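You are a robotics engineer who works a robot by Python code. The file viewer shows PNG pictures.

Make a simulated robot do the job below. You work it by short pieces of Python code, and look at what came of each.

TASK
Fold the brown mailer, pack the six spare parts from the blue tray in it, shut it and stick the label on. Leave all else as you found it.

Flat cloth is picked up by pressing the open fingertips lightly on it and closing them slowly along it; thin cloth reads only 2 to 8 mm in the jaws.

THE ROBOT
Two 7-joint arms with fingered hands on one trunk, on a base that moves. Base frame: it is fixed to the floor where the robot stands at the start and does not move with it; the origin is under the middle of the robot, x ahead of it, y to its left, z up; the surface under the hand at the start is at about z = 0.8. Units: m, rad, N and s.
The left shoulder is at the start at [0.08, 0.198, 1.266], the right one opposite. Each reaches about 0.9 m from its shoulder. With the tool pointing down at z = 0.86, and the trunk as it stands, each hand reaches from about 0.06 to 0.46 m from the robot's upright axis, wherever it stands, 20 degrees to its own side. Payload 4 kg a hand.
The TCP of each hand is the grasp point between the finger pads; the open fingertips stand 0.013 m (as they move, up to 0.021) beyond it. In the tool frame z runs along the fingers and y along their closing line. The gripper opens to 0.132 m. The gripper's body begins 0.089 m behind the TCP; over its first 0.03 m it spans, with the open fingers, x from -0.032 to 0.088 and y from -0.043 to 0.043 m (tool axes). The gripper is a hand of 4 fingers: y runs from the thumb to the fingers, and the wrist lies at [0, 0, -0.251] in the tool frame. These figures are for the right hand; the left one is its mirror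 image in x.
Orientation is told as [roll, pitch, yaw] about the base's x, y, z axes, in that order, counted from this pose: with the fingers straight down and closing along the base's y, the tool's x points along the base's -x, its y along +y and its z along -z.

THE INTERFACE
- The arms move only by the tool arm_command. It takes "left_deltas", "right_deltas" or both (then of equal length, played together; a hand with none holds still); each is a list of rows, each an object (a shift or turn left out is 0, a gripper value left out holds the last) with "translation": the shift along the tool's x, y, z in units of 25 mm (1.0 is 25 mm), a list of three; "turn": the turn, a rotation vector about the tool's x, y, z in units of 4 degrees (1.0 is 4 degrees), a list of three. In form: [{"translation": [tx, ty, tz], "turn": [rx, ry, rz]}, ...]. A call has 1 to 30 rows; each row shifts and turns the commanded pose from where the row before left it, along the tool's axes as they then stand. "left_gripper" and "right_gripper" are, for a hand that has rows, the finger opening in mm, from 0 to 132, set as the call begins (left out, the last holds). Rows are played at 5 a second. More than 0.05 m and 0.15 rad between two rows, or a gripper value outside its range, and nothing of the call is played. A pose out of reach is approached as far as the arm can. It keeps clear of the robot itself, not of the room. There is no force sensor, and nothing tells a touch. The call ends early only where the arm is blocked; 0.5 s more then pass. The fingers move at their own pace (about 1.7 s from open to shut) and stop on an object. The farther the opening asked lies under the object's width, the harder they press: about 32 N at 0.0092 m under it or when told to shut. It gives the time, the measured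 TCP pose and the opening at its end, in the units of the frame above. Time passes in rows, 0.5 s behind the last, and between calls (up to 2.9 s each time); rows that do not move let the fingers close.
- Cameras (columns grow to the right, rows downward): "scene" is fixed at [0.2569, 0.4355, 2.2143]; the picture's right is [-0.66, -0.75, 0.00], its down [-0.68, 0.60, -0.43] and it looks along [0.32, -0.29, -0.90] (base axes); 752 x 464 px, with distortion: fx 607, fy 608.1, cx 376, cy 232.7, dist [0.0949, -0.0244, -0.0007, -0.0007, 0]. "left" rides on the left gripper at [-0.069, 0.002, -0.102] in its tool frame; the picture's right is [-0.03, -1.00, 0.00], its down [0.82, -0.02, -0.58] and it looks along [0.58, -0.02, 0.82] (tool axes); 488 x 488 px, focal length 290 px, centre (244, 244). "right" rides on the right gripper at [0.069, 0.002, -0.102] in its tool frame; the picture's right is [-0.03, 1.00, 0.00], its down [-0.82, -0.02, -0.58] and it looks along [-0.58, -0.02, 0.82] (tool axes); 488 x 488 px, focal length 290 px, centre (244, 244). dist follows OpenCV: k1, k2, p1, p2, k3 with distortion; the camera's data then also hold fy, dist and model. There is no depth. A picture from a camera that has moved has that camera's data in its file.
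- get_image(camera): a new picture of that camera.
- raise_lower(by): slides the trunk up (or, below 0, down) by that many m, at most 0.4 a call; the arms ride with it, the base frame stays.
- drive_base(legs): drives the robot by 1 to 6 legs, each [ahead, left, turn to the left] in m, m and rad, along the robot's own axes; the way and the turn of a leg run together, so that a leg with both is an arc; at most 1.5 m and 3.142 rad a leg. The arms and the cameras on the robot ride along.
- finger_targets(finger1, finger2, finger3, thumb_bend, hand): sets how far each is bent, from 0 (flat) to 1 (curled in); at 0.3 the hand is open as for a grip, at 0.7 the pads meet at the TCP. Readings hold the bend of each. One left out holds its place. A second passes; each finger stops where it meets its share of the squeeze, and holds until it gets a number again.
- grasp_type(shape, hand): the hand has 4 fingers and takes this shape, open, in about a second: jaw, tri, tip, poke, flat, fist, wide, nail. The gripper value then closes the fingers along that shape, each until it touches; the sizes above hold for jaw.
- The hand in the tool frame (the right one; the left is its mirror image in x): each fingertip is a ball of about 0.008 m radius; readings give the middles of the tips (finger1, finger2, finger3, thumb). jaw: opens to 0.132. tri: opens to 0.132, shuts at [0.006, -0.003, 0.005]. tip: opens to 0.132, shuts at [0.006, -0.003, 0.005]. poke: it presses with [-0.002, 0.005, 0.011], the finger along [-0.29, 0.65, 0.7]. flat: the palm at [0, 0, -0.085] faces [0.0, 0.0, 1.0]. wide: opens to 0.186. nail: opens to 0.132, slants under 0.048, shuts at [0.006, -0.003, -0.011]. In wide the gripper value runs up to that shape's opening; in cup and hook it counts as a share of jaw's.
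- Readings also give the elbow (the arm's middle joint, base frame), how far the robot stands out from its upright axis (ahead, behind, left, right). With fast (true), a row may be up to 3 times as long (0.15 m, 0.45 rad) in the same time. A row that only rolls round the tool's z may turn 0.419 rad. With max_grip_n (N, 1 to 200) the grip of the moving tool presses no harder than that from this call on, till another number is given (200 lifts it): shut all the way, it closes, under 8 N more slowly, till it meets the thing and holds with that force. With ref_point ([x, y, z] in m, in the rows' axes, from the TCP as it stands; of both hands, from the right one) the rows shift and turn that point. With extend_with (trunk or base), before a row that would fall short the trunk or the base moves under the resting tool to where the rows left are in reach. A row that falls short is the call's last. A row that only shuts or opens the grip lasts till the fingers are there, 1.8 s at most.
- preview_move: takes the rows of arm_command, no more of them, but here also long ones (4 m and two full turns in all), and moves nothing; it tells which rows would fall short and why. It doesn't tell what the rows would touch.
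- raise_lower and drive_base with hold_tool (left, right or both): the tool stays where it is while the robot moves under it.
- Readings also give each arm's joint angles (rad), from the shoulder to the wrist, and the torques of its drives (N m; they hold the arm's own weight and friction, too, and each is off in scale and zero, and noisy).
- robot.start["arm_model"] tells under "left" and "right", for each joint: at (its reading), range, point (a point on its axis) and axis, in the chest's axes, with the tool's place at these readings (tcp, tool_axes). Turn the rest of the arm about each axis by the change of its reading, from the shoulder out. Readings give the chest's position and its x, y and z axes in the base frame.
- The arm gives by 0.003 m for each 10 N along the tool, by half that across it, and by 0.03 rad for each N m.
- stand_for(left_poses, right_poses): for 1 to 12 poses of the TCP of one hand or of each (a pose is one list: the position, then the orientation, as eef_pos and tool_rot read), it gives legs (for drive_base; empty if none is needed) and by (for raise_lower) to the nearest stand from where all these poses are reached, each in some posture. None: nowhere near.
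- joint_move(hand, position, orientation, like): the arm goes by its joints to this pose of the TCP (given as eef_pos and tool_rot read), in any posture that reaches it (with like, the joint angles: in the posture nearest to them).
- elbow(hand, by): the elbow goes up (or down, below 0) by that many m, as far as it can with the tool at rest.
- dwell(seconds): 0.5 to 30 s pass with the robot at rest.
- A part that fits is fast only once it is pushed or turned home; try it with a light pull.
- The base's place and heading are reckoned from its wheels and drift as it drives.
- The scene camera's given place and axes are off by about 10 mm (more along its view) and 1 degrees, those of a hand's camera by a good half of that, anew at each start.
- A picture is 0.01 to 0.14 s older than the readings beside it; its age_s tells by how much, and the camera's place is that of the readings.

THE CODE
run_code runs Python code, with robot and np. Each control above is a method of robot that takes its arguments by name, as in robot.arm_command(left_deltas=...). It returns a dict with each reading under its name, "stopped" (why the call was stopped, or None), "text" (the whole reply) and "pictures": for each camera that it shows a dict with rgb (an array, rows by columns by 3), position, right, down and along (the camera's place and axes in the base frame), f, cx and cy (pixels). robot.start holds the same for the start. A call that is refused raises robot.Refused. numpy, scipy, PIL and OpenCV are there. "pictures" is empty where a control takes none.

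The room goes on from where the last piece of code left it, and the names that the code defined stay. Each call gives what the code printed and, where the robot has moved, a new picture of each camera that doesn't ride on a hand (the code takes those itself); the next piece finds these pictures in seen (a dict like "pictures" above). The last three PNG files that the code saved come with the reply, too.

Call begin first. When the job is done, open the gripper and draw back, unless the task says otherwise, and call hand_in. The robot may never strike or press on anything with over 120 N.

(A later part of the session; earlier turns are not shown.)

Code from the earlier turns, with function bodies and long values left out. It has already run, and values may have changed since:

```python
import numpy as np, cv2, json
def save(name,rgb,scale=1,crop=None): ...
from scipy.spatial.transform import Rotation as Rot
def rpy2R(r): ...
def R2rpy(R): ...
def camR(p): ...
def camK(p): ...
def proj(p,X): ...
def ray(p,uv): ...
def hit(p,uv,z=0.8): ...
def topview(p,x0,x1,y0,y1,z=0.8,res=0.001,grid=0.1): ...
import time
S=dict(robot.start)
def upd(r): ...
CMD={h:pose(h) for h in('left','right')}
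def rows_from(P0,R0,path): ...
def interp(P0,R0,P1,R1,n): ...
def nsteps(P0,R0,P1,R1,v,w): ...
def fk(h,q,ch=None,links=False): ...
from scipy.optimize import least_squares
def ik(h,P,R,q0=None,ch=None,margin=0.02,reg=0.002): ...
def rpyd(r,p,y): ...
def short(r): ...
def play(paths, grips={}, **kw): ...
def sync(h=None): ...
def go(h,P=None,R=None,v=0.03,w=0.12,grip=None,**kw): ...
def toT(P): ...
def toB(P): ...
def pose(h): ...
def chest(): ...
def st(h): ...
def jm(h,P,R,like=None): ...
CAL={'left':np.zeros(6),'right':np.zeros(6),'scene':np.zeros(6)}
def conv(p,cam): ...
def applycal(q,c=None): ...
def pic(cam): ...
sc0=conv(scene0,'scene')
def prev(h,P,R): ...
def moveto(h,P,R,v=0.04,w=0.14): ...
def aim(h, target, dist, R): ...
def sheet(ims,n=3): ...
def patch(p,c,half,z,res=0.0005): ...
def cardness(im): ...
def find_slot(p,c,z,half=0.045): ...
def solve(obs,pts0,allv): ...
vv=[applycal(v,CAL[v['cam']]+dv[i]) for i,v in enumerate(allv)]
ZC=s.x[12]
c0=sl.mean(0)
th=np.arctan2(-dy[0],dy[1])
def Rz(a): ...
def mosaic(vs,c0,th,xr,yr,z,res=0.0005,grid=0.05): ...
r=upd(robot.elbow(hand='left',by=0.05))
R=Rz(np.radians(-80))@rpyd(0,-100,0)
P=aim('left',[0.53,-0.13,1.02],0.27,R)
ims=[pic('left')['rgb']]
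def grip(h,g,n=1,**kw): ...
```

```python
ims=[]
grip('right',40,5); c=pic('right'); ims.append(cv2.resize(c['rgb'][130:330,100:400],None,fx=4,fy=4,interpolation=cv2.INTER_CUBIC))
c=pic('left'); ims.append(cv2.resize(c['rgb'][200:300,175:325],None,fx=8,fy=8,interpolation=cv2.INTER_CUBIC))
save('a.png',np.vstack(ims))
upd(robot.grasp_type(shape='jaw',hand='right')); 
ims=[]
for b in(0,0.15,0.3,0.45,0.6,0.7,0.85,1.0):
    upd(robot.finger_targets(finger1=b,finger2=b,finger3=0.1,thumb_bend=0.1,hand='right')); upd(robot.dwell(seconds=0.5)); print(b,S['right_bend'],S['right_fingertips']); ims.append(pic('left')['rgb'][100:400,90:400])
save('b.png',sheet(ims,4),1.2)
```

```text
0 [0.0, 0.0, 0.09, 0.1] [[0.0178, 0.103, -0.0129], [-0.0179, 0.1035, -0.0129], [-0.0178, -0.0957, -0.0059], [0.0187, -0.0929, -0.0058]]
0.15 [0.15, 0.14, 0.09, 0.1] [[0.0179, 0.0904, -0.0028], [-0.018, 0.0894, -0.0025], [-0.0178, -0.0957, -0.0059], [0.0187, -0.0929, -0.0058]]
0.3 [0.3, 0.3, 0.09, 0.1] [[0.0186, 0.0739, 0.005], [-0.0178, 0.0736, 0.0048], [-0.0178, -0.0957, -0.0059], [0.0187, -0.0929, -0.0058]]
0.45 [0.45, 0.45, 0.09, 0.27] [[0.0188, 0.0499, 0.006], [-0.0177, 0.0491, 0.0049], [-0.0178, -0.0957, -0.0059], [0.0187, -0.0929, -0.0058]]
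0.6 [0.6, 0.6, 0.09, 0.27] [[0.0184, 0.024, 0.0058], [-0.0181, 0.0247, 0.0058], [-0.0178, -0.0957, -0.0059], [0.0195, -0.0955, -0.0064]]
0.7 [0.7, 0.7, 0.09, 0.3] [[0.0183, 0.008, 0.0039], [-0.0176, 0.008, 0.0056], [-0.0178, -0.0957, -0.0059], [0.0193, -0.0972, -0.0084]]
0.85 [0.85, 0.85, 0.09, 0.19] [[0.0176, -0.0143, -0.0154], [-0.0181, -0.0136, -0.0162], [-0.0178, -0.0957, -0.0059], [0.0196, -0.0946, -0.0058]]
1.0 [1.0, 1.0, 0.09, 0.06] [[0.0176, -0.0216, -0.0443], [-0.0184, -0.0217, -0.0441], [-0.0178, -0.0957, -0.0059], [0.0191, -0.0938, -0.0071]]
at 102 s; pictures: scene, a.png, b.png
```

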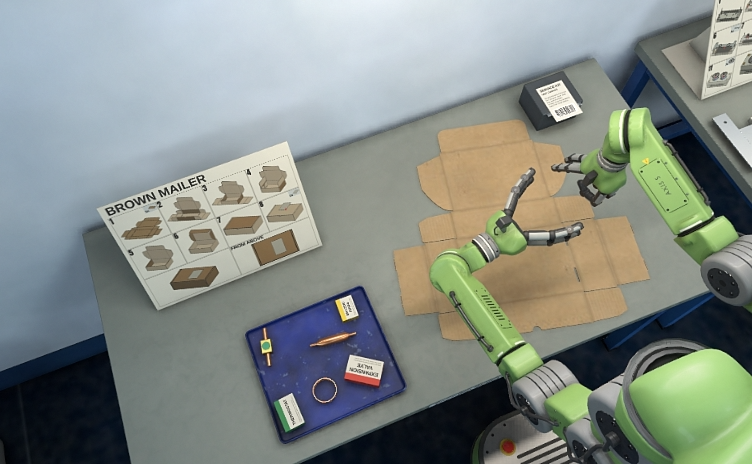

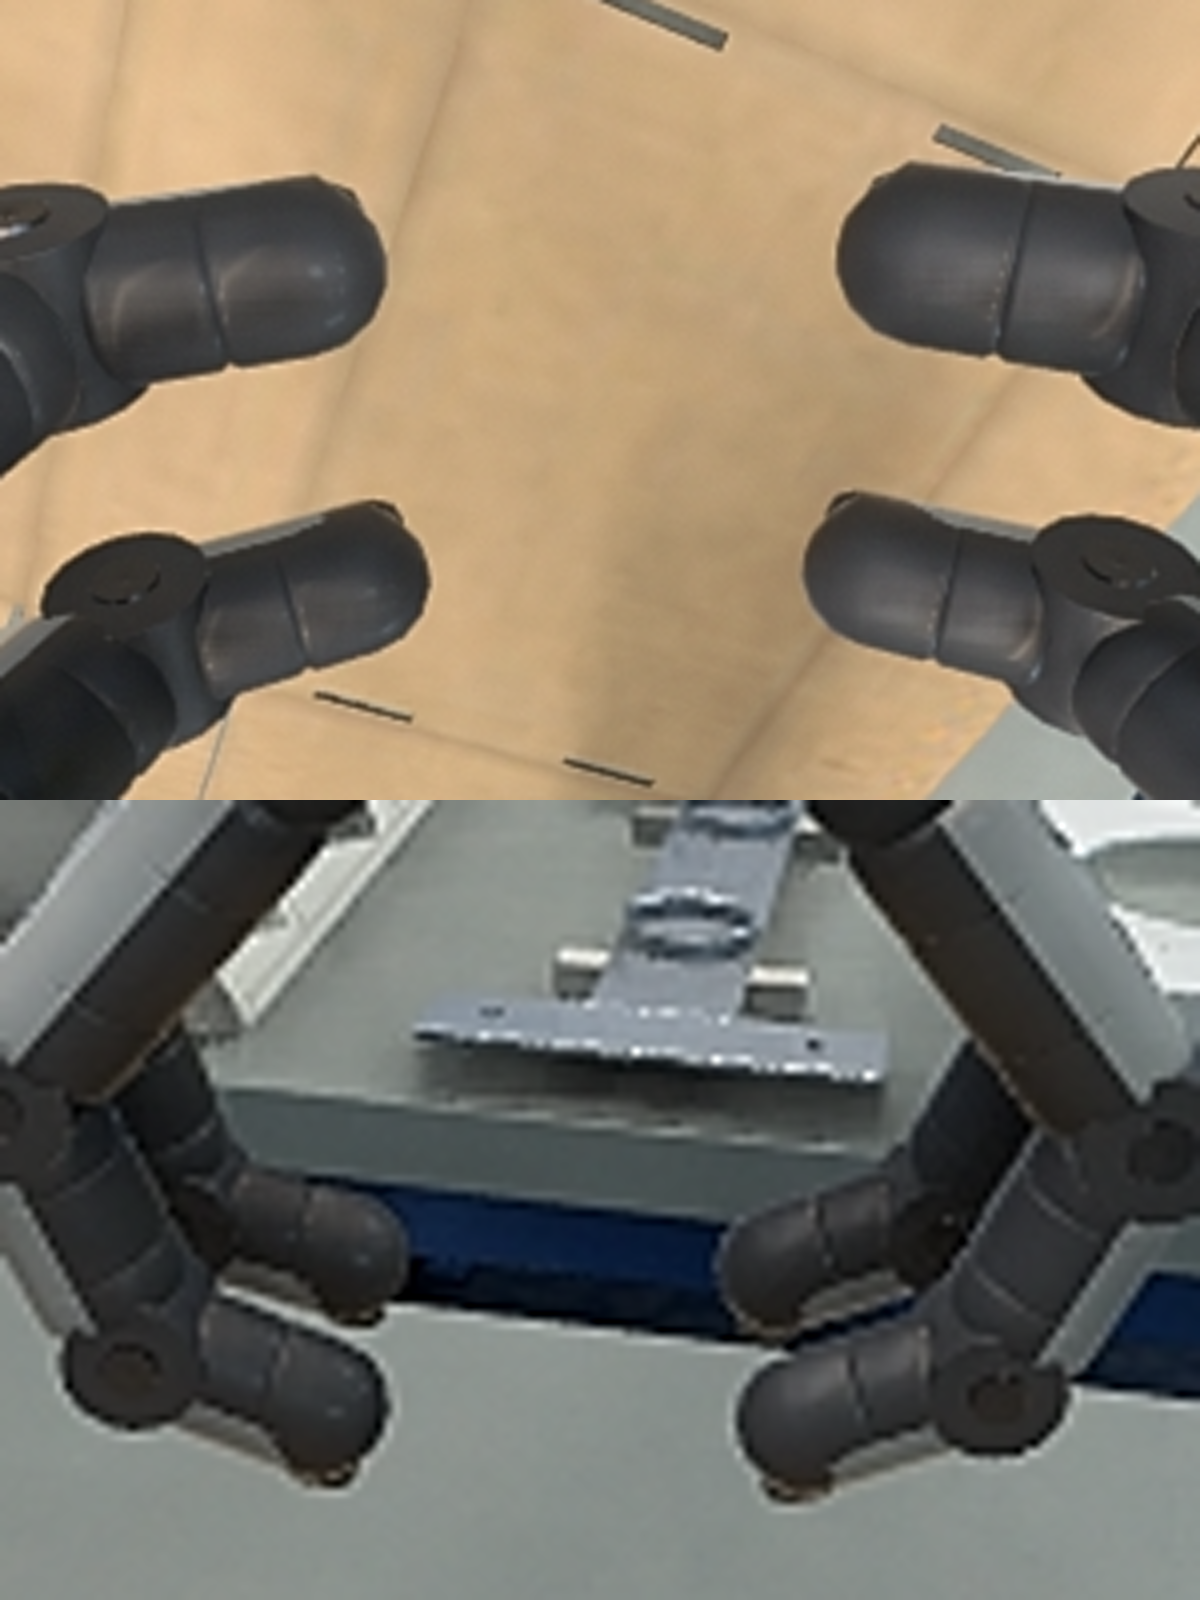

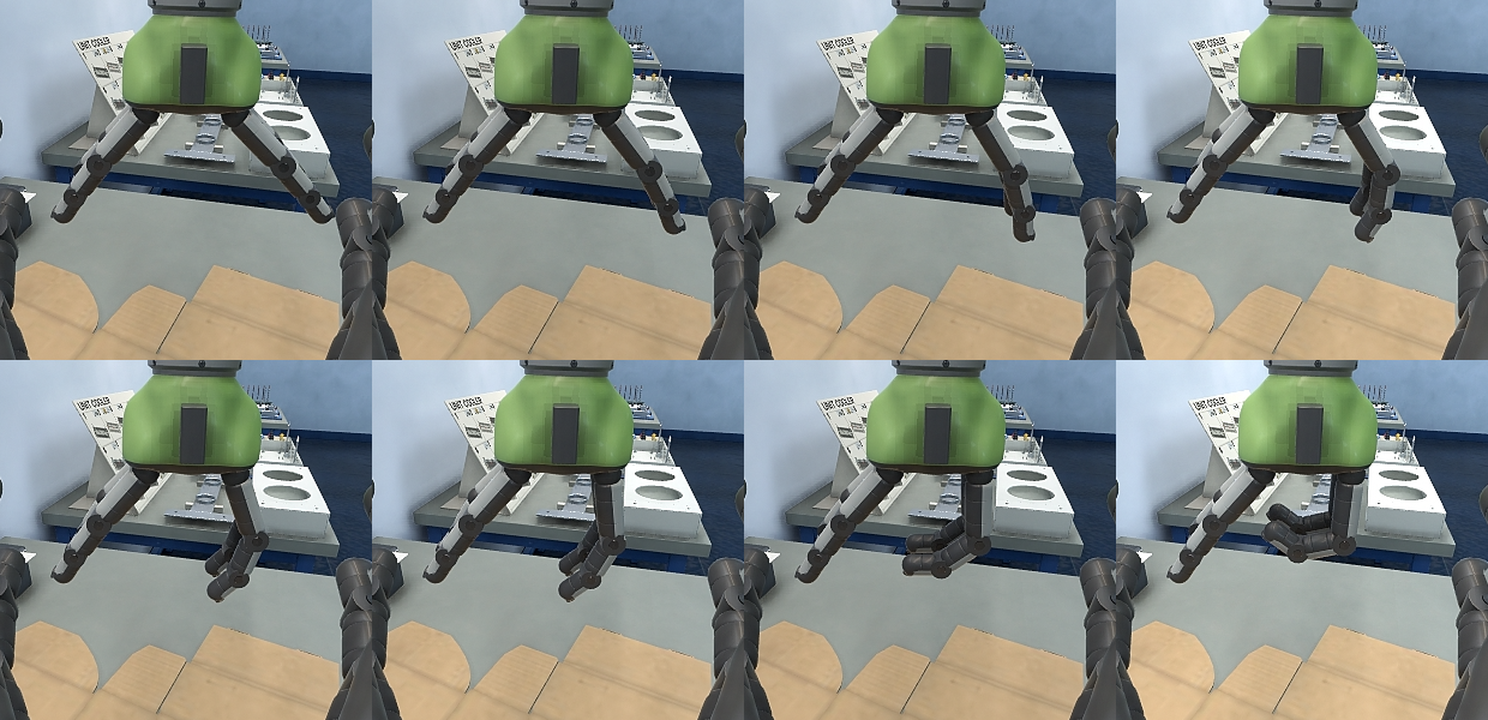

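```python
upd(robot.grasp_type(shape='jaw',hand='right'))
xr=(-0.19,0.36); yr=(-0.32,0.32); res=0.001
ref=mosaic(vv,c0,th,xr,yr,ZC,res,0)
for it in range(3):
    sc=applycal(sc0); cur=mosaic([sc],c0,th,xr,yr,ZC,res,0)
    a=cv2.GaussianBlur(np.clip(cardness(ref),0,0.3).astype(np.float32),(0,0),[4,2,1.5][it]); b=cv2.GaussianBlur(np.clip(cardness(cur),0,0.3).astype(np.float32),(0,0),[4,2,1][it])
    msk=(ref.sum(2)>200).astype(np.uint8); msk=cv2.erode(msk,np.ones((9,9)))
    cc,H=cv2.findTransformECC(b,a,np.eye(3,dtype=np.float32),cv2.MOTION_HOMOGRAPHY,(3,200,1e-7),msk,1)
    g=np.array([[c_,r_] for c_ in np.linspace(60,580,6) for r_ in np.linspace(30,520,6)],np.float32)
    g2=cv2.perspectiveTransform(g[None],H)[0]
    f=lambda g: np.c_[xr[1]-g[:,1]*res,yr[1]-g[:,0]*res,np.zeros(len(g))]@Rz(th).T+np.r_[c0,ZC]
    uv=proj(sc,f(g)); Xw=f(g2)
    s2=least_squares(lambda x: np.r_[(proj(applycal(sc0,x),Xw)-uv).ravel()/0.7,x[:3]/[0.012,0.012,0.02],x[3:]/0.02],CAL['scene'])
    CAL['scene']=s2.x; print(cc,s2.x,np.abs(s2.fun[:-6]).max())
# hinged model, flat coordinates in mm: name:(parent,hinge point,hinge axis,outline)
def mir(pts): return [(x,-y) for x,y in pts]
earF=[(-95,135),(-95,218),(-99,223),(-152,223),(-163,200),(-167,135)]; earB=[(-x,y) for x,y in earF]
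dust=[(173,127),(176,140),(190,160),(215,178),(248,197),(320,197),(345,127)]
side=[(-93,138),(-93,217),(93,217),(93,138)]; roll=[(-88.5,217),(-88.5,224),(88.5,224),(88.5,217)]
inner=[(-88.5,224),(-86,300),(-65,300),(-65,303),(-32,303),(-32,300),(32,300),(32,303),(65,303),(65,300),(86,300),(88.5,224)]
PAN={'floor':(None,None,None,[(-92,-138),(-92,138),(92,138),(92,-138)]),
'front':('floor',(-92,0),(0,1),[(-92,-135),(-170,-135),(-170,-10),(-160,0),(-170,10),(-170,135),(-92,135)]),
'back':('floor',(92,0),(0,-1),[(92,-135),(170,-135),(170,135),(92,135)]),
'eFL':('front',(0,135),(1,0),earF),'eFR':('front',(0,-135),(-1,0),mir(earF)),
'eBL':('back',(0,135),(1,0),earB),'eBR':('back',(0,-135),(-1,0),mir(earB)),
'lid':('back',(170,0),(0,-1),[(170,-127),(348,-127),(348,127),(170,127)]),
'dL':('lid',(0,127),(1,0),dust),'dR':('lid',(0,-127),(-1,0),mir(dust)),
'tuck':('lid',(348,0),(0,-1),[(348,-122),(400,-120),(412,-114),(418,-102),(418,102),(412,114),(400,120),(348,122)]),
'sL':('floor',(0,138),(1,0),side),'rL':('sL',(0,217),(1,0),roll),'iL':('rL',(0,224),(1,0),inner),
'sR':('floor',(0,-138),(-1,0),mir(side)),'rR':('sR',(0,-217),(-1,0),mir(roll)),'iR':('rR',(0,-224),(-1,0),mir(inner))}
BOX=dict(x=c0[0],y=c0[1],z=ZC,th=np.degrees(th),rx=0.,ry=0.,**{k:0. for k in PAN if k!='floor'})
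def frames(B):
    F={'floor':(Rot.from_euler('xyz',[B['rx'],B['ry'],B['th']],degrees=True).as_matrix(),np.array([B['x'],B['y'],B['z']]))}
    for k,(par,hp,ax,_) in PAN.items():
        if par is None: continue
        R,t=F[par]; Ri=Rot.from_rotvec(np.r_[ax,0]*np.radians(B[k])).as_matrix(); p0=np.r_[hp,0]/1000
        F[k]=(R@Ri,t+R@(p0-Ri@p0))
    return F
def bp(name,X,Y,Z=0,B=None,**kw):
    R,t=frames({**(B or BOX),**kw})[name]; return R@np.array([X,Y,Z])/1000+t
def overlay(p,B=None,scale=2,crop=None,only=None,pts=None):
    B=B or BOX; F=frames(B); im=cv2.resize(p['rgb'],None,fx=scale,fy=scale,interpolation=cv2.INTER_CUBIC)
    for k,(_,_,_,ol) in PAN.items():
        if only is not None and k not in only: continue
        R,t=F[k]; o=np.c_[np.array(ol),np.zeros(len(ol))]/1000@R.T+t
        for a,b in zip(o,np.roll(o,-1,0)):
            uv=proj(p,np.linspace(a,b,6)); ok=np.abs(uv).max(1)<5000; uv=(uv[ok]+0.5)*scale-0.5
            if len(uv)>1: cv2.polylines(im,[np.round(uv*16).astype(np.int32)],False,(255,0,255),1,cv2.LINE_AA,4)
    if pts is not None:
        for u in proj(p,pts): cv2.circle(im,tuple(int(round(a)) for a in (u+0.5)*scale-0.5),3,(0,255,0),1)
    if crop: im=im[int(crop[1]*scale):int(crop[3]*scale),int(crop[0]*scale):int(crop[2]*scale)]
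    return im
def tips(h):
    P,R=pose(h); return np.array(S[h+'_fingertips'])@R.T+P
sc=pic('scene')
save('a.png',overlay(applycal(sc0),scale=3,crop=(370,90,680,360)))
save('b.png',overlay(sc,scale=3,crop=(370,90,680,360),pts=np.r_[tips('left'),tips('right')]))
```

```text
0.998380218917969 [-0.0004 -0.0052  0.0168 -0.0066 -0.0042  0.0192] 0.5280087039350941
0.9977090941846736 [-0.0029 -0.0069  0.0164 -0.0077 -0.0027  0.0188] 0.5401199826454623
0.9975202820821247 [-0.0028 -0.007   0.0162 -0.0078 -0.0028  0.0188] 0.5203589044918188
at 103 s; pictures: scene, a.png, b.png
```

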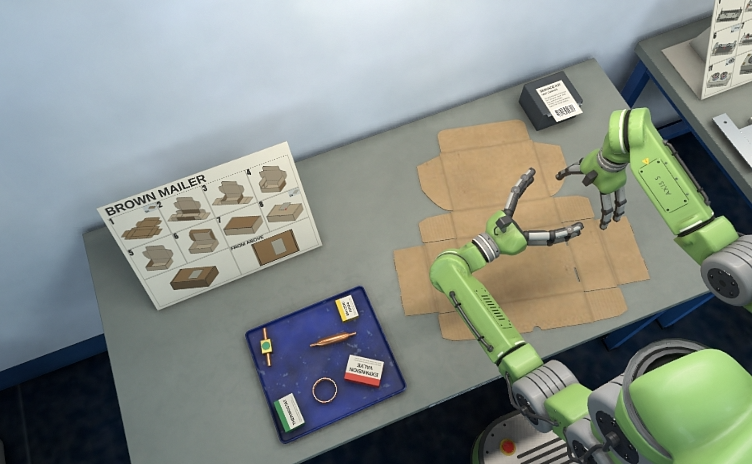

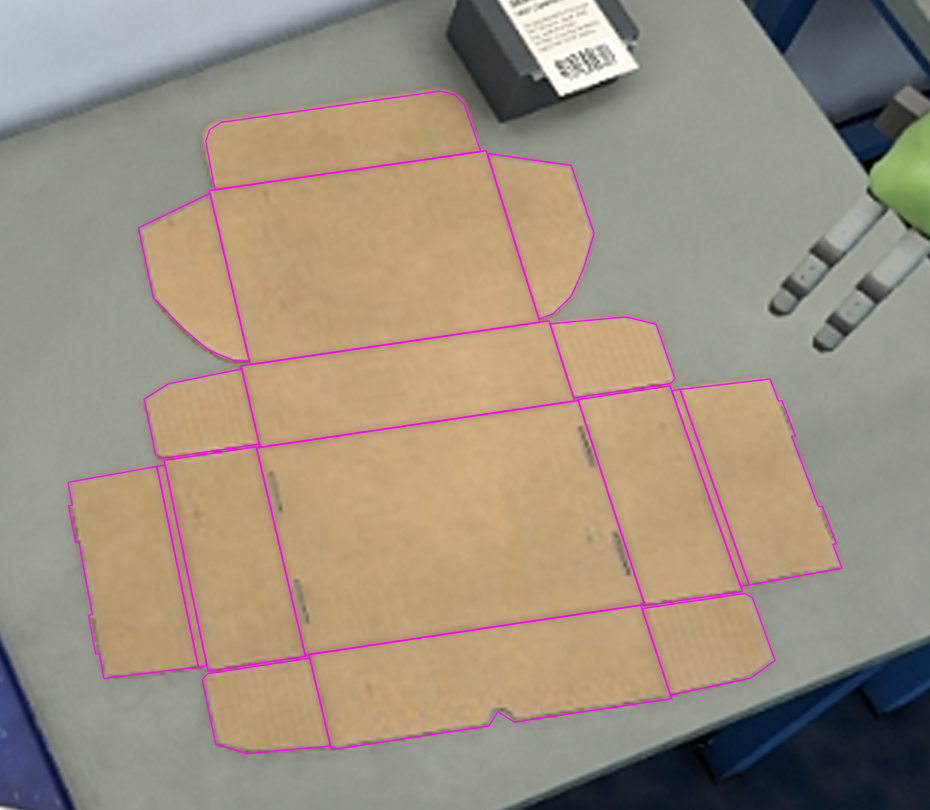

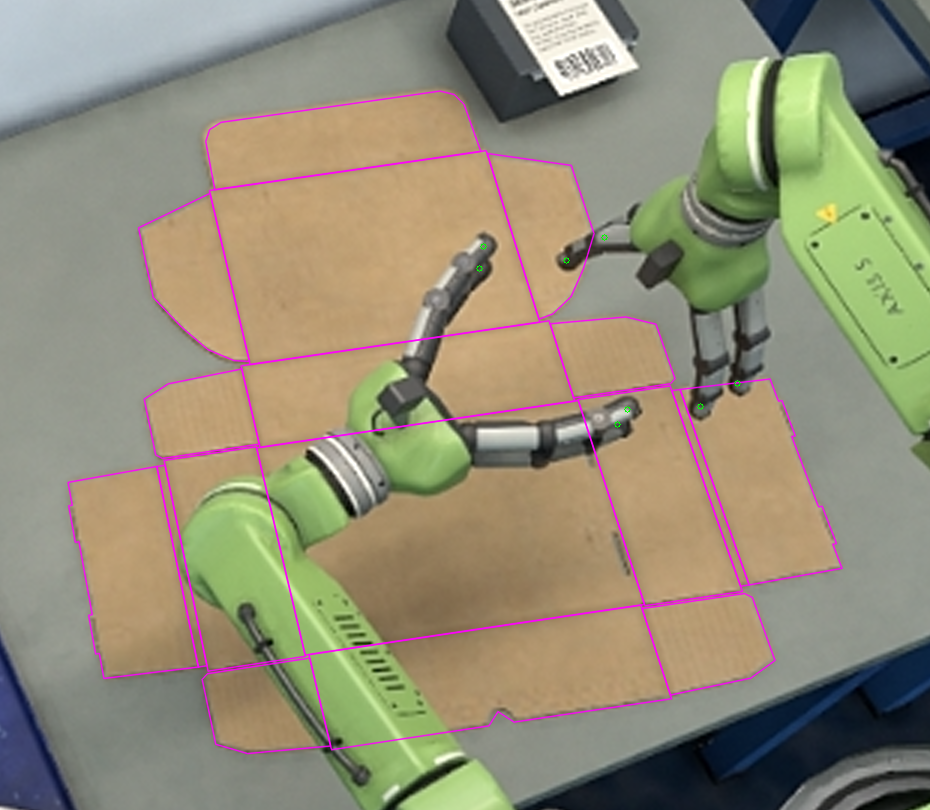

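```python
def blend(h,g=0.6):
    P,R=pose(h); P0,R0=CMD[h]
    CMD[h]=(P0+g*(P-P0),R0@Rot.from_rotvec(g*Rot.from_matrix(R0.T@R).as_rotvec()).as_matrix())
def free(h,P=None,R=None,**kw):
    P=CMD[h][0] if P is None else np.array(P,float); R=CMD[h][1] if R is None else R
    r=go(h,P,R,**kw)
    if not(r['stopped'] or 'out of reach' in r['text']): blend(h)
    return r
def tq(h): return np.array(S[h+'_joint torques'])
free('left',[0.50,0.22,0.98],Rz(np.radians(-70))@rpyd(0,-60,0)); print(S['left_joint angles'])
Rr=rpyd(0,0,180+BOX['th'])
free('right',[BOX['x'],BOX['y'],0.86],Rr); print(S['right_joint angles'])
free('right',[BOX['x'],BOX['y'],0.826],Rr,v=0.01)
for z in np.arange(0.824,0.8115,-0.0015):
    play({'right':[(np.array([BOX['x'],BOX['y'],z]),Rr)]})
    print('%.4f'%z,'%.4f'%pose('right')[0][2],tips('right')[:,2],np.array(S['right_fingertips'])[:,1],tq('right'))
save('a.png',np.hstack([pic('left')['rgb'],pic('right')['rgb']]),1.5)
```

```text
left P=[0.4989 0.2198 0.9781] rpy=[ -0.1 -59.9 -69.8] grip=0.1318 err [-1.1 -0.2 -1.9]
[0.592, -0.089, 0.639, 1.094, 1.881, -2.288, 0.773]
right P=[0.4993 0.0227 0.8623] rpy=[  0.2  -0.1 165.8] grip=0.1319 err [2.  2.4 2.3]
[-0.492, 0.087, 0.813, 0.613, 2.562, 1.831, -1.41]
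right P=[0.4975 0.019  0.8265] rpy=[ -0.1  -0.1 165.9] grip=0.1319 err [ 0.2 -1.3  0.5]
0.8240 0.8239 [0.819  0.8191 0.8189 0.819 ] [ 0.0737  0.0742 -0.0747 -0.0743] [-0.96 12.09 12.1   4.68  0.26 -0.21 -0.03]
0.8225 0.8219 [0.817  0.8171 0.8169 0.817 ] [ 0.0737  0.0742 -0.0747 -0.0743] [-0.47 11.14 12.69  4.87  0.17 -0.05  0.01]
0.8210 0.8208 [0.816  0.816  0.8157 0.8159] [ 0.0737  0.0742 -0.0747 -0.0743] [-0.9  11.85 12.59  5.41  0.31 -0.2   0.01]
0.8195 0.8189 [0.8141 0.8141 0.8138 0.814 ] [ 0.0737  0.0742 -0.0747 -0.0743] [-0.25 11.36 12.59  5.2   0.33 -0.23 -0.12]
0.8180 0.8162 [0.8114 0.8114 0.8111 0.8113] [ 0.0737  0.0742 -0.0747 -0.0743] [-0.51 11.5  12.5   4.92  0.27 -0.16  0.02]
0.8165 0.8166 [0.8118 0.8118 0.8115 0.8117] [ 0.0737  0.0742 -0.0747 -0.0743] [-1.38 11.22 12.6   5.24  0.29 -0.09  0.06]
0.8150 0.8140 [0.8087 0.8083 0.8089 0.8091] [ 0.0754  0.0746 -0.0747 -0.0743] [-0.73 10.97 10.98  4.48  0.48 -0.09  0.02]
0.8135 0.8150 [0.8113 0.8092 0.81   0.8102] [ 0.0739  0.0746 -0.0747 -0.0743] [-0.86  9.92 11.41  3.93  0.48 -0.18  0.05]
0.8120 0.8147 [0.8093 0.8089 0.8097 0.8091] [ 0.0737  0.0746 -0.0747 -0.0738] [-0.2   9.83  9.73  3.26 -0.01 -0.41 -0.04]
at 115 s; pictures: scene, a.png
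```

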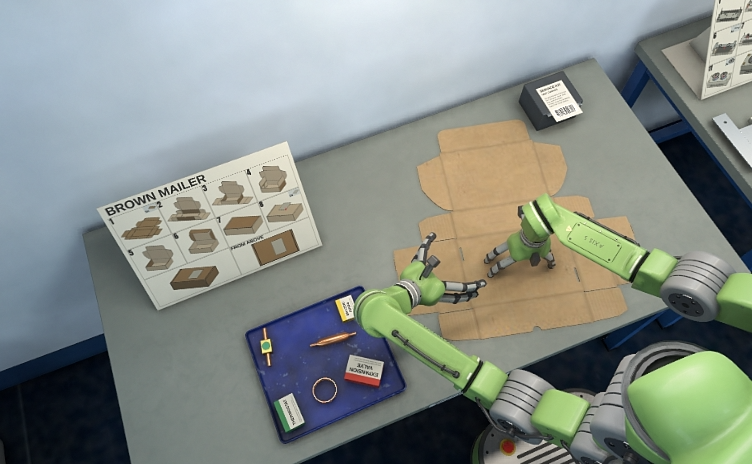

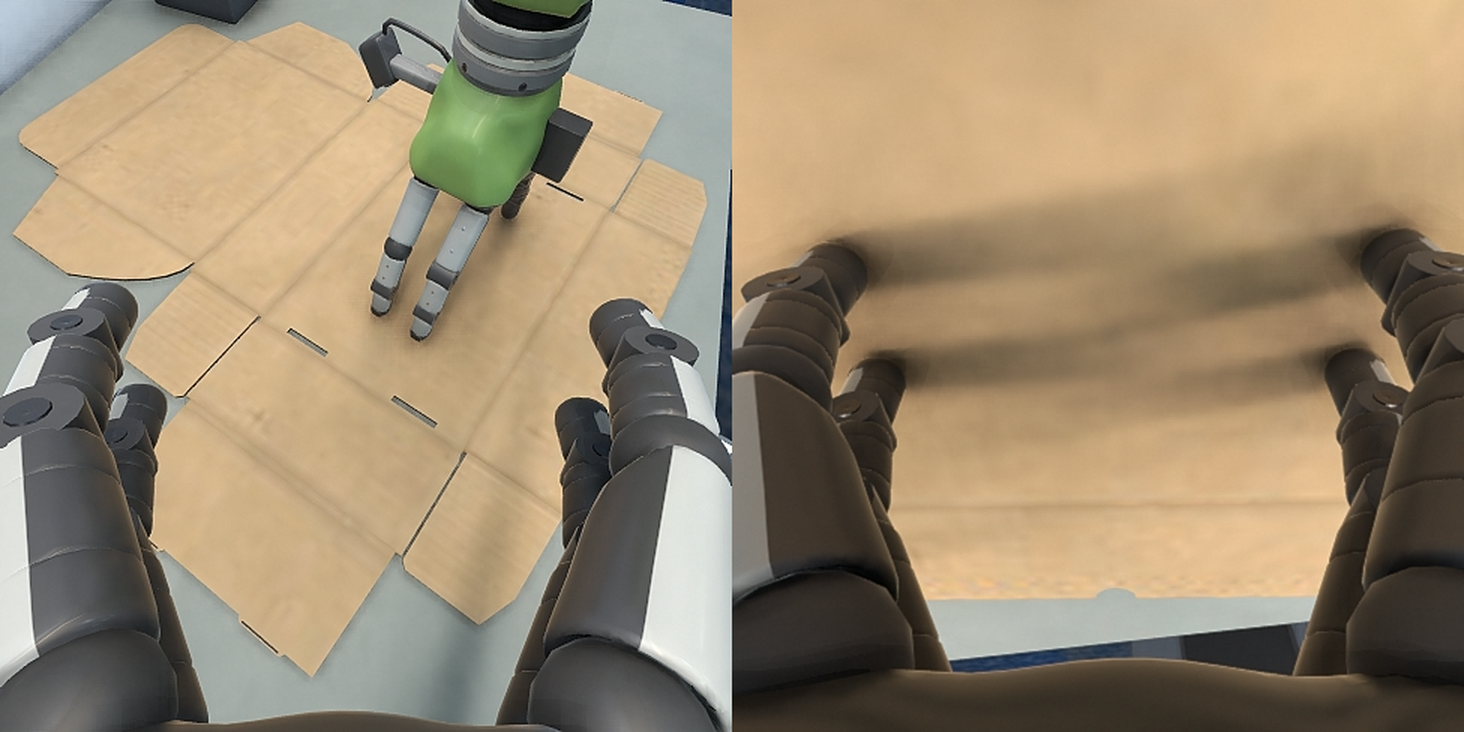

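```python
BOX['z']=0.802
go('right',[0.48,-0.02,0.812],rpyd(0,0,180),v=0.006,w=0.03); print(tq('right'))
go('right',[0.48,-0.02,0.85],v=0.01)
sc=pic('scene')
BOX.update(x=0.48,y=-0.02,th=0.)
save('a.png',overlay(sc,scale=3,crop=(370,90,680,370)))
```

```text
right P=[ 0.4798 -0.0181  0.815 ] rpy=[ -0.1   0.6 180. ] grip=0.1309 err [-0.2  1.9  3. ]
[-0.41  6.77  7.79  1.77 -0.36 -0.06 -0.05]
right P=[ 0.4804 -0.0189  0.849 ] rpy=[  -0.1    0.3 -179.9] grip=0.1305 err [ 0.4  1.1 -1. ]
at 119 s; pictures: scene, a.png
```

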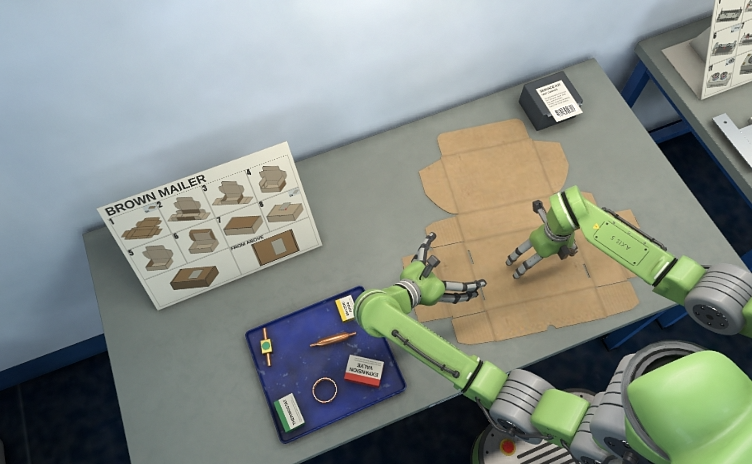

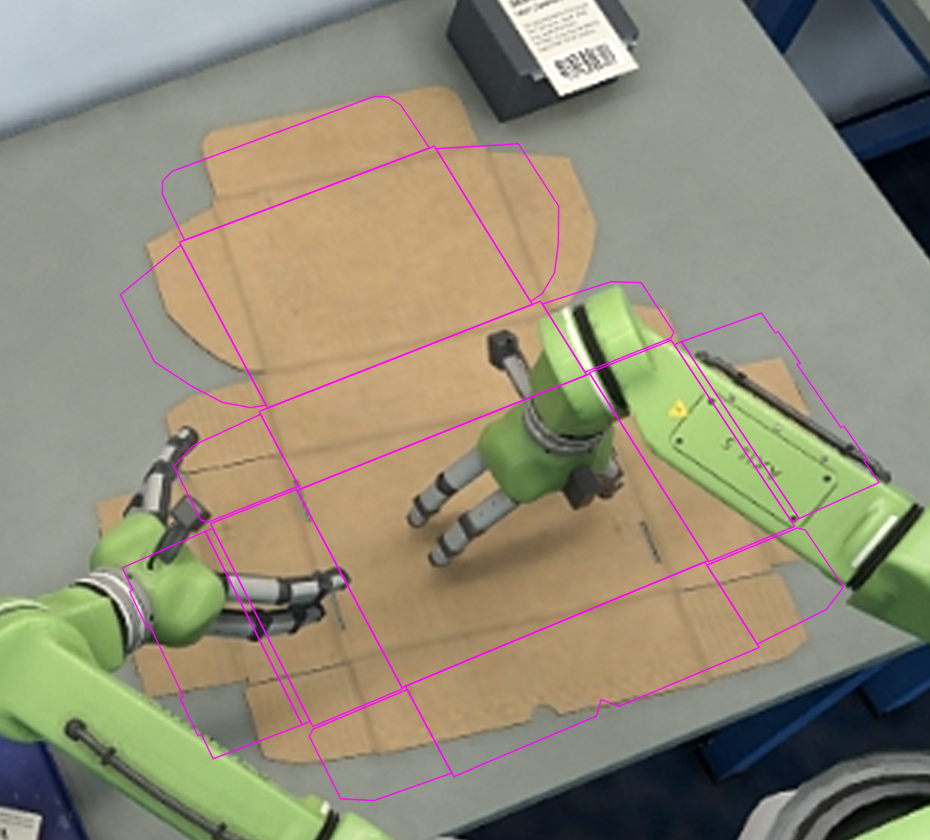

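```python
from scipy.ndimage import map_coordinates, distance_transform_edt
from matplotlib.path import Path as MPath
```

```text
Traceback (most recent call last):
  File "code23", line 3, in <module>
    from matplotlib.path import Path as MPath
ModuleNotFoundError: No module named 'matplotlib'
at 119 s; pictures: none, as the robot has not moved
```

```python
from scipy.ndimage import map_coordinates, distance_transform_edt
from scipy.optimize import minimize
PM={}
for k,(_,_,_,ol) in PAN.items():
    m=np.zeros((620,640),np.uint8); cv2.fillPoly(m,[np.array([(y+320,x+180) for x,y in ol]).round().astype(np.int32)],1); PM[k]=cv2.erode(m,np.ones((3,3)))
def samples(k,step=8):
    ol=np.array(PAN[k][3],float); out=[]; dirs=[]
    for a,b in zip(ol,np.roll(ol,-1,0)):
        L=np.linalg.norm(b-a); n=int(L/step)
        for t in (np.arange(n)+0.5)/max(n,1): out.append(a+(b-a)*t); dirs.append((b-a)/L)
    return np.c_[np.array(out),np.zeros(len(out))]/1000,np.c_[np.array(dirs),np.zeros(len(out))]
SM={k:samples(k) for k in PAN}
def visible(F,cam,X,own):
    ok=np.ones(len(X),bool)
    for k,(R,t) in F.items():
        if k==own: continue
        o=R.T@(cam-t); x=(X-t)@R; d=x-o
        with np.errstate(all='ignore'): s=-o[2]/d[:,2]
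        L=np.linalg.norm(d,axis=1); h=(o+d*np.nan_to_num(s)[:,None])*1000
        c=(s>0)&((1-s)*L>0.004)&(np.abs(h[:,1])<318)&(h[:,0]>-178)&(h[:,0]<435)
        idx=np.where(c)[0]; ins=PM[k][(h[idx,0]+180).round().astype(int),(h[idx,1]+320).round().astype(int)]>0
        ok[idx[ins]]=False
    return ok
def gradmaps(p,sig):
    key=('g',sig)
    if key not in p:
        f=p['rgb'].astype(np.float32); k=cardness(p['rgb']).astype(np.float32)
        green=((f[...,1]>f[...,0]+12)&(f[...,1]>f[...,2]+35))
        near=cv2.dilate((k>0.17).astype(np.uint8),np.ones((7,7)))>0
        w=(near&~(cv2.dilate(green.astype(np.uint8),np.ones((5,5)))>0)).astype(np.float32)
        ch=[cv2.GaussianBlur(np.log(f.mean(2)+20),(0,0),0.8),cv2.GaussianBlur(np.clip(k,0,0.45),(0,0),0.8)*1.5]
        J=np.zeros(k.shape+(3,),np.float32)
        for c in ch:
            gx=cv2.Sobel(c,cv2.CV_32F,1,0)/8; gy=cv2.Sobel(c,cv2.CV_32F,0,1)/8; J+=np.stack([gx*gx,gx*gy,gy*gy],2)
        m=np.sqrt(J[...,0]+J[...,2])+1e-9; J*=(np.tanh(m/0.05)/m**2*w)[...,None]
        p[key]=cv2.GaussianBlur(J,(0,0),sig)
    return p[key]
def score(B,ps,sig,names,vis=None):
    F=frames(B); tot=0; V={}
    for i,p in enumerate(ps):
        J=gradmaps(p,sig); H_,W_=J.shape[:2]; Xs=[];Ds=[]
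        for k in names:
            R,t=F[k]; X=SM[k][0]@R.T+t; D=SM[k][1]@R.T
            ok=vis[(i,k)] if vis is not None else visible(F,p['position'],X,k); V[(i,k)]=ok
            Xs.append(X[ok]); Ds.append(D[ok])
        X=np.vstack(Xs); D=np.vstack(Ds)
        if not len(X): continue
        uv=proj(p,np.r_[X,X+0.002*D]); a=uv[:len(X)]; d=uv[len(X):]-a; d/=np.linalg.norm(d,axis=1,keepdims=True)+1e-9
        j=np.stack([map_coordinates(J[...,c],[a[:,1],a[:,0]],order=1) for c in range(3)],1)
        nx,ny=-d[:,1],d[:,0]
        tot+=np.sum(j[:,0]*nx*nx+2*j[:,1]*nx*ny+j[:,2]*ny*ny-0.5*(j[:,0]+j[:,2]))
    return tot,V
def desc(k):
    out=[k]
    for n,v in PAN.items():
        if v[0]==k: out+=desc(n)
    return out
def fit(ps,keys,B=None,names=None,sigs=(6,3,1.5,0.8),commit=True):
    B=dict(B or BOX); names=names or list(PAN)
    sc_=np.array([0.001 if k in'xyz' else (0.3 if k in('th','rx','ry') else 1.0) for k in keys])
    for sig in sigs:
        _,V=score(B,ps,sig,names); x0=np.array([B[k] for k in keys])
        f=lambda x:-score({**B,**dict(zip(keys,x0+x*sc_))},ps,sig,names,V)[0]
        r=minimize(f,np.zeros(len(keys)),method='Nelder-Mead',options=dict(initial_simplex=np.vstack([np.zeros(len(keys)),np.eye(len(keys))*sig*1.5]),xatol=0.1,fatol=0.02,maxfev=120*len(keys)))
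        B.update(dict(zip(keys,map(float,x0+r.x*sc_))))
    print('fit',{k:round(B[k],4 if k in'xyz' else 1) for k in keys},round(-r.fun,1))
    if commit: BOX.update(B)
    return B
BOX.update(x=0.487,y=0.005,th=-11.)
t=time.time(); fit([sc],['x','y','th']); print(time.time()-t)
save('a.png',overlay(sc,scale=3,crop=(370,90,680,370)))
```

```text
fit {'x': 0.4926, 'y': -0.0048, 'th': -10.0} 167.6
0.5809721946716309
at 119 s; pictures: a.png
```

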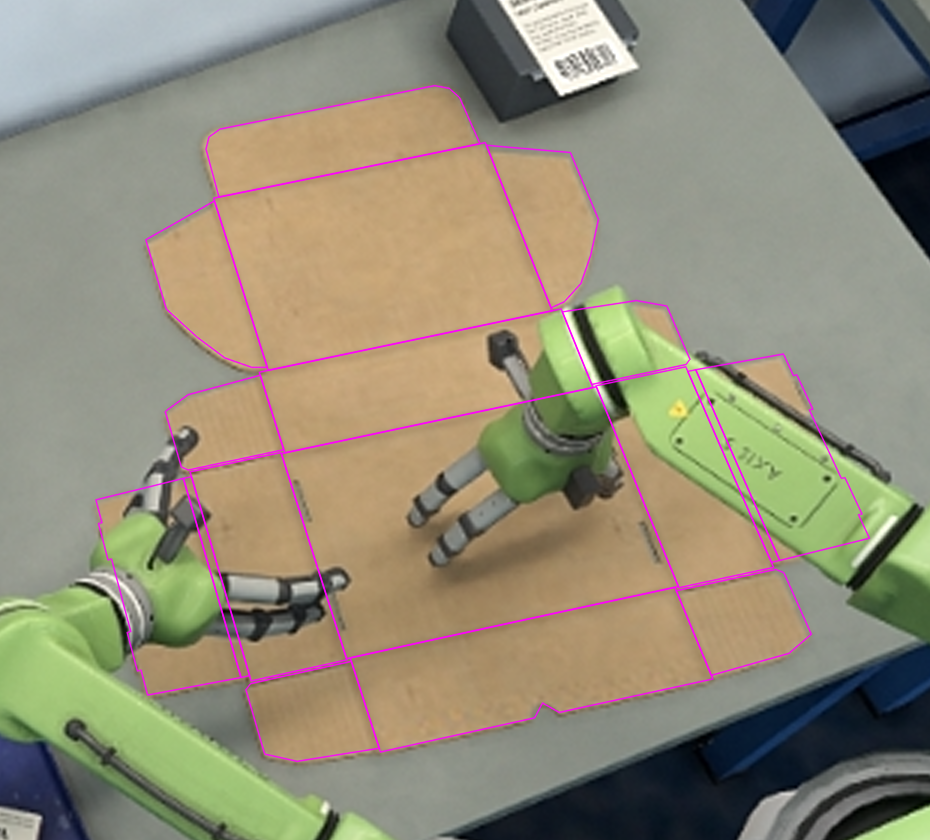

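```python
def go2(L=None,Rr=None,v=0.03,w=0.12,grips={},bl=False,**kw):
    tg={h:t for h,t in(('left',L),('right',Rr)) if t is not None}
    tg={h:(CMD[h][0] if t[0] is None else np.array(t[0],float),CMD[h][1] if t[1] is None else t[1]) for h,t in tg.items()}
    n=max(nsteps(*CMD[h],*t,v,w) for h,t in tg.items())
    r=play({h:interp(*CMD[h],*t,n) for h,t in tg.items()},grips,**kw)
    for h,t in tg.items():
        print(st(h),'err',((pose(h)[0]-t[0])*1000).round(1))
        if bl and not(r['stopped'] or 'out of reach' in r['text']): blend(h)
    return r
def bR(yaw=0,pitch=0,roll=0,B=None): return Rz(np.radians((B or BOX)['th']))@rpyd(roll,pitch,yaw)
def fp(X,Y,Z,B=None): # point in the floor's frame, mm above the card's top
    B=B or BOX; return Rz(np.radians(B['th']))@np.array([X,Y,Z])/1000+[B['x'],B['y'],B['z']]
go2((fp(20,180,80),bR(-90)),(fp(20,-180,80),bR(90)),grips={'left':80,'right':80},bl=True)
print(S['left_joint angles'],S['right_joint angles'])
go2((fp(20,180,22),None),(fp(20,-180,22),None),v=0.015,bl=True); print(tq('left'),tq('right'),tips('left')[:,2],tips('right')[:,2])
go2((fp(20,180,11.5),None),(fp(20,-180,11.5),None),v=0.004); print(tq('left'),tq('right'))
B1={**BOX,'x':0.48,'y':-0.02,'th':0.}
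go2((fp(20,180,11.5,B1),bR(-90,B=B1)),(fp(20,-180,11.5,B1),bR(90,B=B1)),v=0.004); print(tq('left'),tq('right'))
go2((fp(20,180,60,B1),None),(fp(20,-180,60,B1),None),v=0.012,bl=True)
sc=pic('scene'); BOX.update(B1); fit([sc],['x','y','th'])
save('a.png',overlay(sc,scale=3,crop=(370,90,680,370)))
```

```text
left P=[0.5436 0.1683 0.883 ] rpy=[   0.     0.1 -100.2] grip=0.0781 err [-0.1 -0.7  1. ]
right P=[ 0.4798 -0.1844  0.8787] rpy=[-0.3 -0.3 80. ] grip=0.0795 err [-1.   1.1 -3.3]
[-0.058, 0.166, 0.443, 1.094, 0.717, -2.105, 0.6] [-0.035, -0.269, 0.956, 0.962, 2.477, 2.012, -0.461]
left P=[0.5429 0.1672 0.8227] rpy=[   0.     0.1 -100.2] grip=0.0781 err [-0.8 -1.7 -1.3]
right P=[ 0.4812 -0.1859  0.824 ] rpy=[-0.2 -0.2 80.1] grip=0.0795 err [ 0.3 -0.4 -0. ]
[ 0.43 16.96 10.17  6.    0.15 -0.1  -0.08] [-0.67  7.53 12.05  5.35  0.28 -0.14 -0.03] [0.8182 0.8179 0.8168 0.8171] [0.819  0.8187 0.8191 0.8185]
left P=[0.5445 0.1681 0.8171] rpy=[   0.2    0.  -100.2] grip=0.0782 err [ 0.8 -0.9  3.6]
right P=[ 0.4812 -0.1858  0.8173] rpy=[ 0.  -0.4 80.2] grip=0.0802 err [ 0.3 -0.3  3.8]
[ 0.92 14.59  7.97  4.02 -0.18 -0.06  0.01] [-0.14  6.18  9.3   3.84 -0.17 -0.3   0.01]
left P=[0.5016 0.1612 0.8166] rpy=[  0.2   0.2 -90. ] grip=0.0804 err [1.6 1.2 3.1]
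right P=[ 0.5018 -0.1986  0.8166] rpy=[ 0.1 -0.2 89.9] grip=0.0808 err [1.8 1.4 3.1]
[-0.79 10.78  6.43  3.36  0.32 -0.11  0.01] [ 0.58  7.99  9.24  3.35 -0.39 -0.98 -0.03]
left P=[0.5016 0.1599 0.8636] rpy=[ -0.2   0.1 -90.1] grip=0.0796 err [ 1.6 -0.1  1.6]
right P=[ 0.5019 -0.1987  0.8631] rpy=[ 0.2 -0.1 89.9] grip=0.0808 err [1.9 1.3 1.1]
fit {'x': 0.4919, 'y': -0.0056, 'th': -9.7} 179.5
at 130 s; pictures: scene, a.png
```

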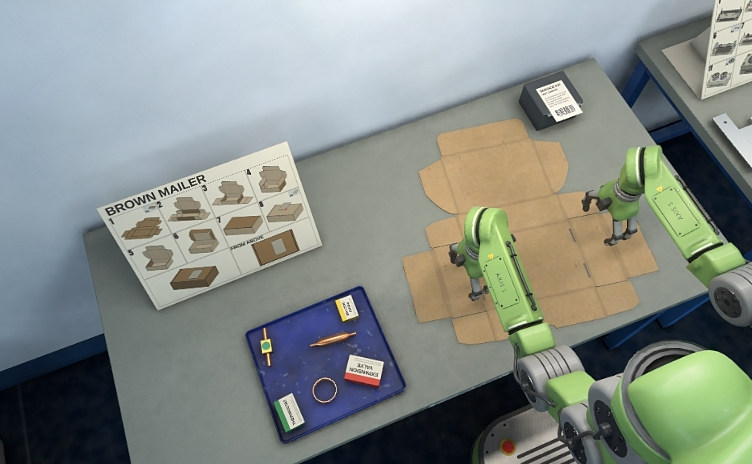

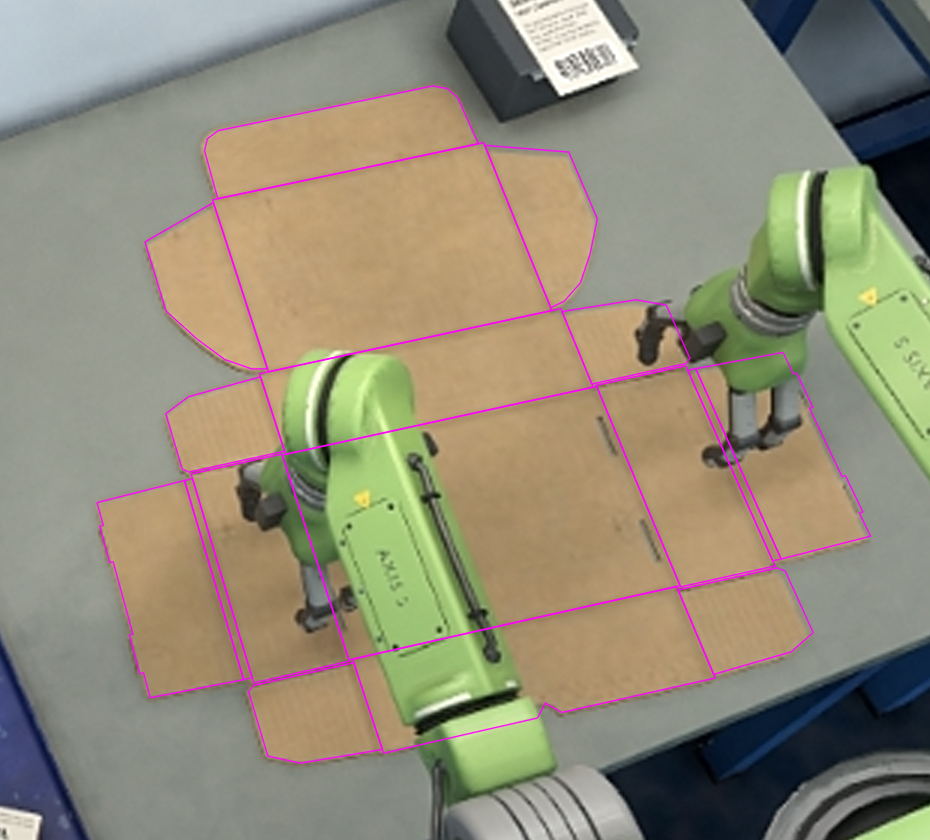

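```python
def fing(h,a,b=None,c=None,d=None):
    b=a if b is None else b; c=a if c is None else c; d=c if d is None else d
    r=upd(robot.finger_targets(finger1=a,finger2=b,finger3=c,thumb_bend=d,hand=h)); return r
fing('left',0.2); fing('right',0.2); print(S['left_fingertips'],S['right_fingertips'])
go2((fp(0,180,20),bR(-90)),(fp(0,-180,20),bR(90)),v=0.015,bl=True); print(tq('left'),tq('right'),tips('left')[:,2],tips('right')[:,2])
go2((fp(0,180,5.5),None),(fp(0,-180,5.5),None),v=0.004); print(tq('left'),tq('right'),tips('left')[:,2],tips('right')[:,2])
go2((fp(0,180,5.5,B1),bR(-90,B=B1)),(fp(0,-180,5.5,B1),bR(90,B=B1)),v=0.004); print(tq('left'),tq('right'))
go2((fp(0,180,60,B1),None),(fp(0,-180,60,B1),None),v=0.012,bl=True)
sc=pic('scene'); BOX.update(B1); fit([sc],['x','y','th'])
save('a.png',overlay(sc,scale=3,crop=(370,90,680,370)))
```

```text
[[-0.0183, 0.0846, 0.0008], [0.0177, 0.0842, 0.0014], [0.0175, -0.0854, 0.0015], [-0.0182, -0.0836, -0.0002]] [[0.0179, 0.0806, 0.0025], [-0.0187, 0.0778, 0.0023], [-0.0175, -0.0792, 0.0023], [0.0181, -0.0825, -0.0001]]
left P=[0.5237 0.1726 0.8217] rpy=[  0.   -0.5 -99.5] grip=0.1533 err [ 1.6  0.7 -0.3]
right P=[ 0.4617 -0.1844  0.8215] rpy=[ 0.1  0.1 80.7] grip=0.1541 err [ 0.  -1.3 -0.5]
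[ 0.23 15.88  9.88  5.76  0.01  0.06  0.02] [-0.38  7.25 11.56  5.23  0.31 -0.09 -0.04] [0.8211 0.8201 0.82   0.8221] [0.8205 0.8215 0.8211 0.8216]
left P=[0.5219 0.1725 0.8095] rpy=[  0.2  -0.3 -99.6] grip=0.1543 err [-0.2  0.6  2. ]
right P=[ 0.4618 -0.1844  0.8094] rpy=[ 0.2  0.1 80.7] grip=0.1543 err [ 0.2 -1.4  1.9]
[-0.28 14.1   7.56  4.3   0.25  0.24 -0.06] [-1.23  6.27  9.06  3.85  0.49 -0.1  -0.01] [0.8102 0.8096 0.8096 0.8096] [0.8096 0.8096 0.8088 0.8094]
left P=[0.4802 0.1604 0.8099] rpy=[  0.    0.1 -90.2] grip=0.1557 err [0.2 0.4 2.4]
right P=[ 0.4788 -0.2003  0.8091] rpy=[-0.4  0.1 90. ] grip=0.1569 err [-1.2 -0.3  1.6]
[-0.47  9.61  7.5   4.44  0.21 -0.01 -0.03] [-0.62  6.59  9.14  4.32  0.07 -0.28 -0.01]
left P=[0.4784 0.1601 0.8615] rpy=[  0.    0.2 -90.1] grip=0.1534 err [-1.6  0.1 -0.5]
right P=[ 0.4789 -0.1999  0.8627] rpy=[-0.3  0.  90. ] grip=0.1514 err [-1.1  0.1  0.7]
fit {'x': 0.4877, 'y': -0.0122, 'th': -5.0} 188.3
at 139 s; pictures: scene, a.png
```

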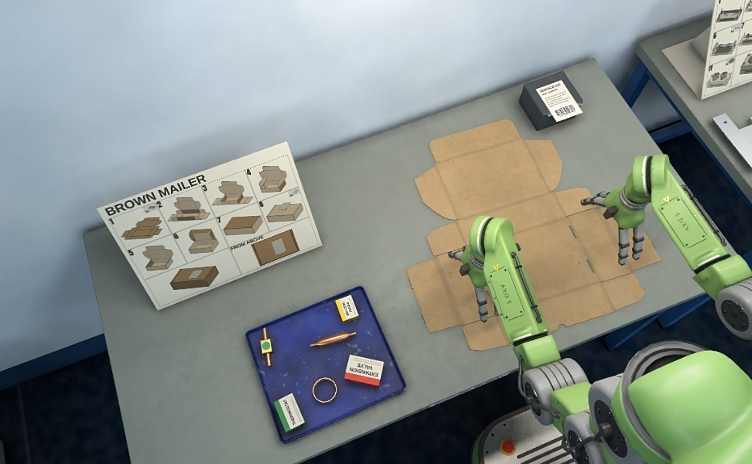

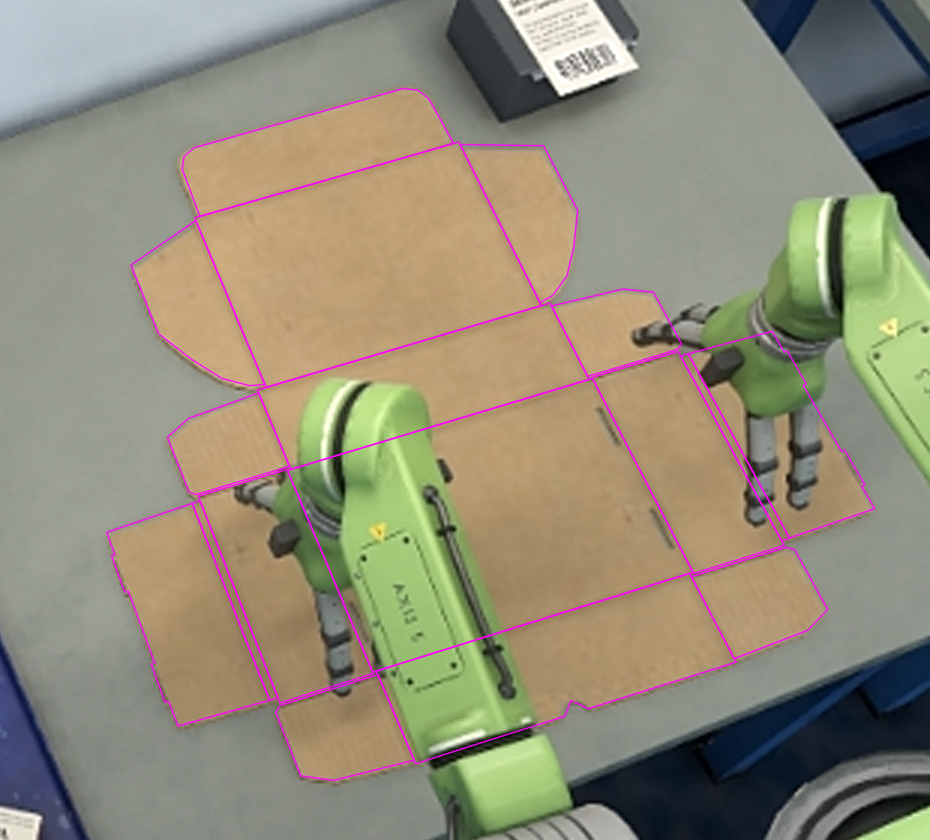

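```python
go2((fp(0,180,20),bR(-90)),(fp(0,-180,20),bR(90)),v=0.015,bl=True)
go2((fp(0,180,5.),None),(fp(0,-180,5.),None),v=0.004)
B1={**BOX,'x':0.478,'y':-0.025,'th':5.}
go2((fp(0,180,5.,B1),bR(-90,B=B1)),(fp(0,-180,5.,B1),bR(90,B=B1)),v=0.003)
go2((fp(0,180,90,B1),None),(fp(0,-180,90,B1),None),v=0.012,bl=True)
sc=pic('scene'); BOX.update(th=0.,x=0.483,y=-0.018); fit([sc],['x','y','th'])
L=pic('left'); Rr=pic('right'); fit([sc,L,Rr],['x','y','th'],sigs=(3,1.5,0.8))
save('a.png',overlay(sc,scale=3,crop=(370,90,680,370))); save('b.png',np.hstack([overlay(L,scale=1.5),overlay(Rr,scale=1.5)]))
```

```text
left P=[0.5043 0.1683 0.8214] rpy=[  0.2   0.2 -94.8] grip=0.1534 err [ 1.   1.2 -0.6]
right P=[ 0.4712 -0.1918  0.8218] rpy=[ 0.3  0.1 85.1] grip=0.1514 err [-0.8 -0.3 -0.2]
left P=[0.5051 0.1661 0.8087] rpy=[  0.3   0.2 -94.8] grip=0.1542 err [ 1.7 -1.   1.7]
right P=[ 0.4736 -0.1916  0.8093] rpy=[ 0.1  0.2 85. ] grip=0.1522 err [ 1.6 -0.1  2.3]
left P=[0.4627 0.1535 0.8104] rpy=[ -0.1  -0.2 -85.1] grip=0.1552 err [ 0.4 -0.8  3.4]
right P=[ 0.4942 -0.2033  0.8104] rpy=[ 0.1  0.  94.8] grip=0.1515 err [0.6 1.  3.4]
left P=[0.4614 0.153  0.8905] rpy=[  0.1  -0.2 -85.1] grip=0.1525 err [-0.9 -1.3 -1.5]
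right P=[ 0.4945 -0.2037  0.8907] rpy=[ 0.1  0.  94.9] grip=0.1522 err [ 0.8  0.7 -1.3]
fit {'x': 0.4832, 'y': -0.0169, 'th': 1.3} 175.9
fit {'x': 0.4839, 'y': -0.018, 'th': 1.3} 373.9
at 147 s; pictures: scene, a.png, b.png
```

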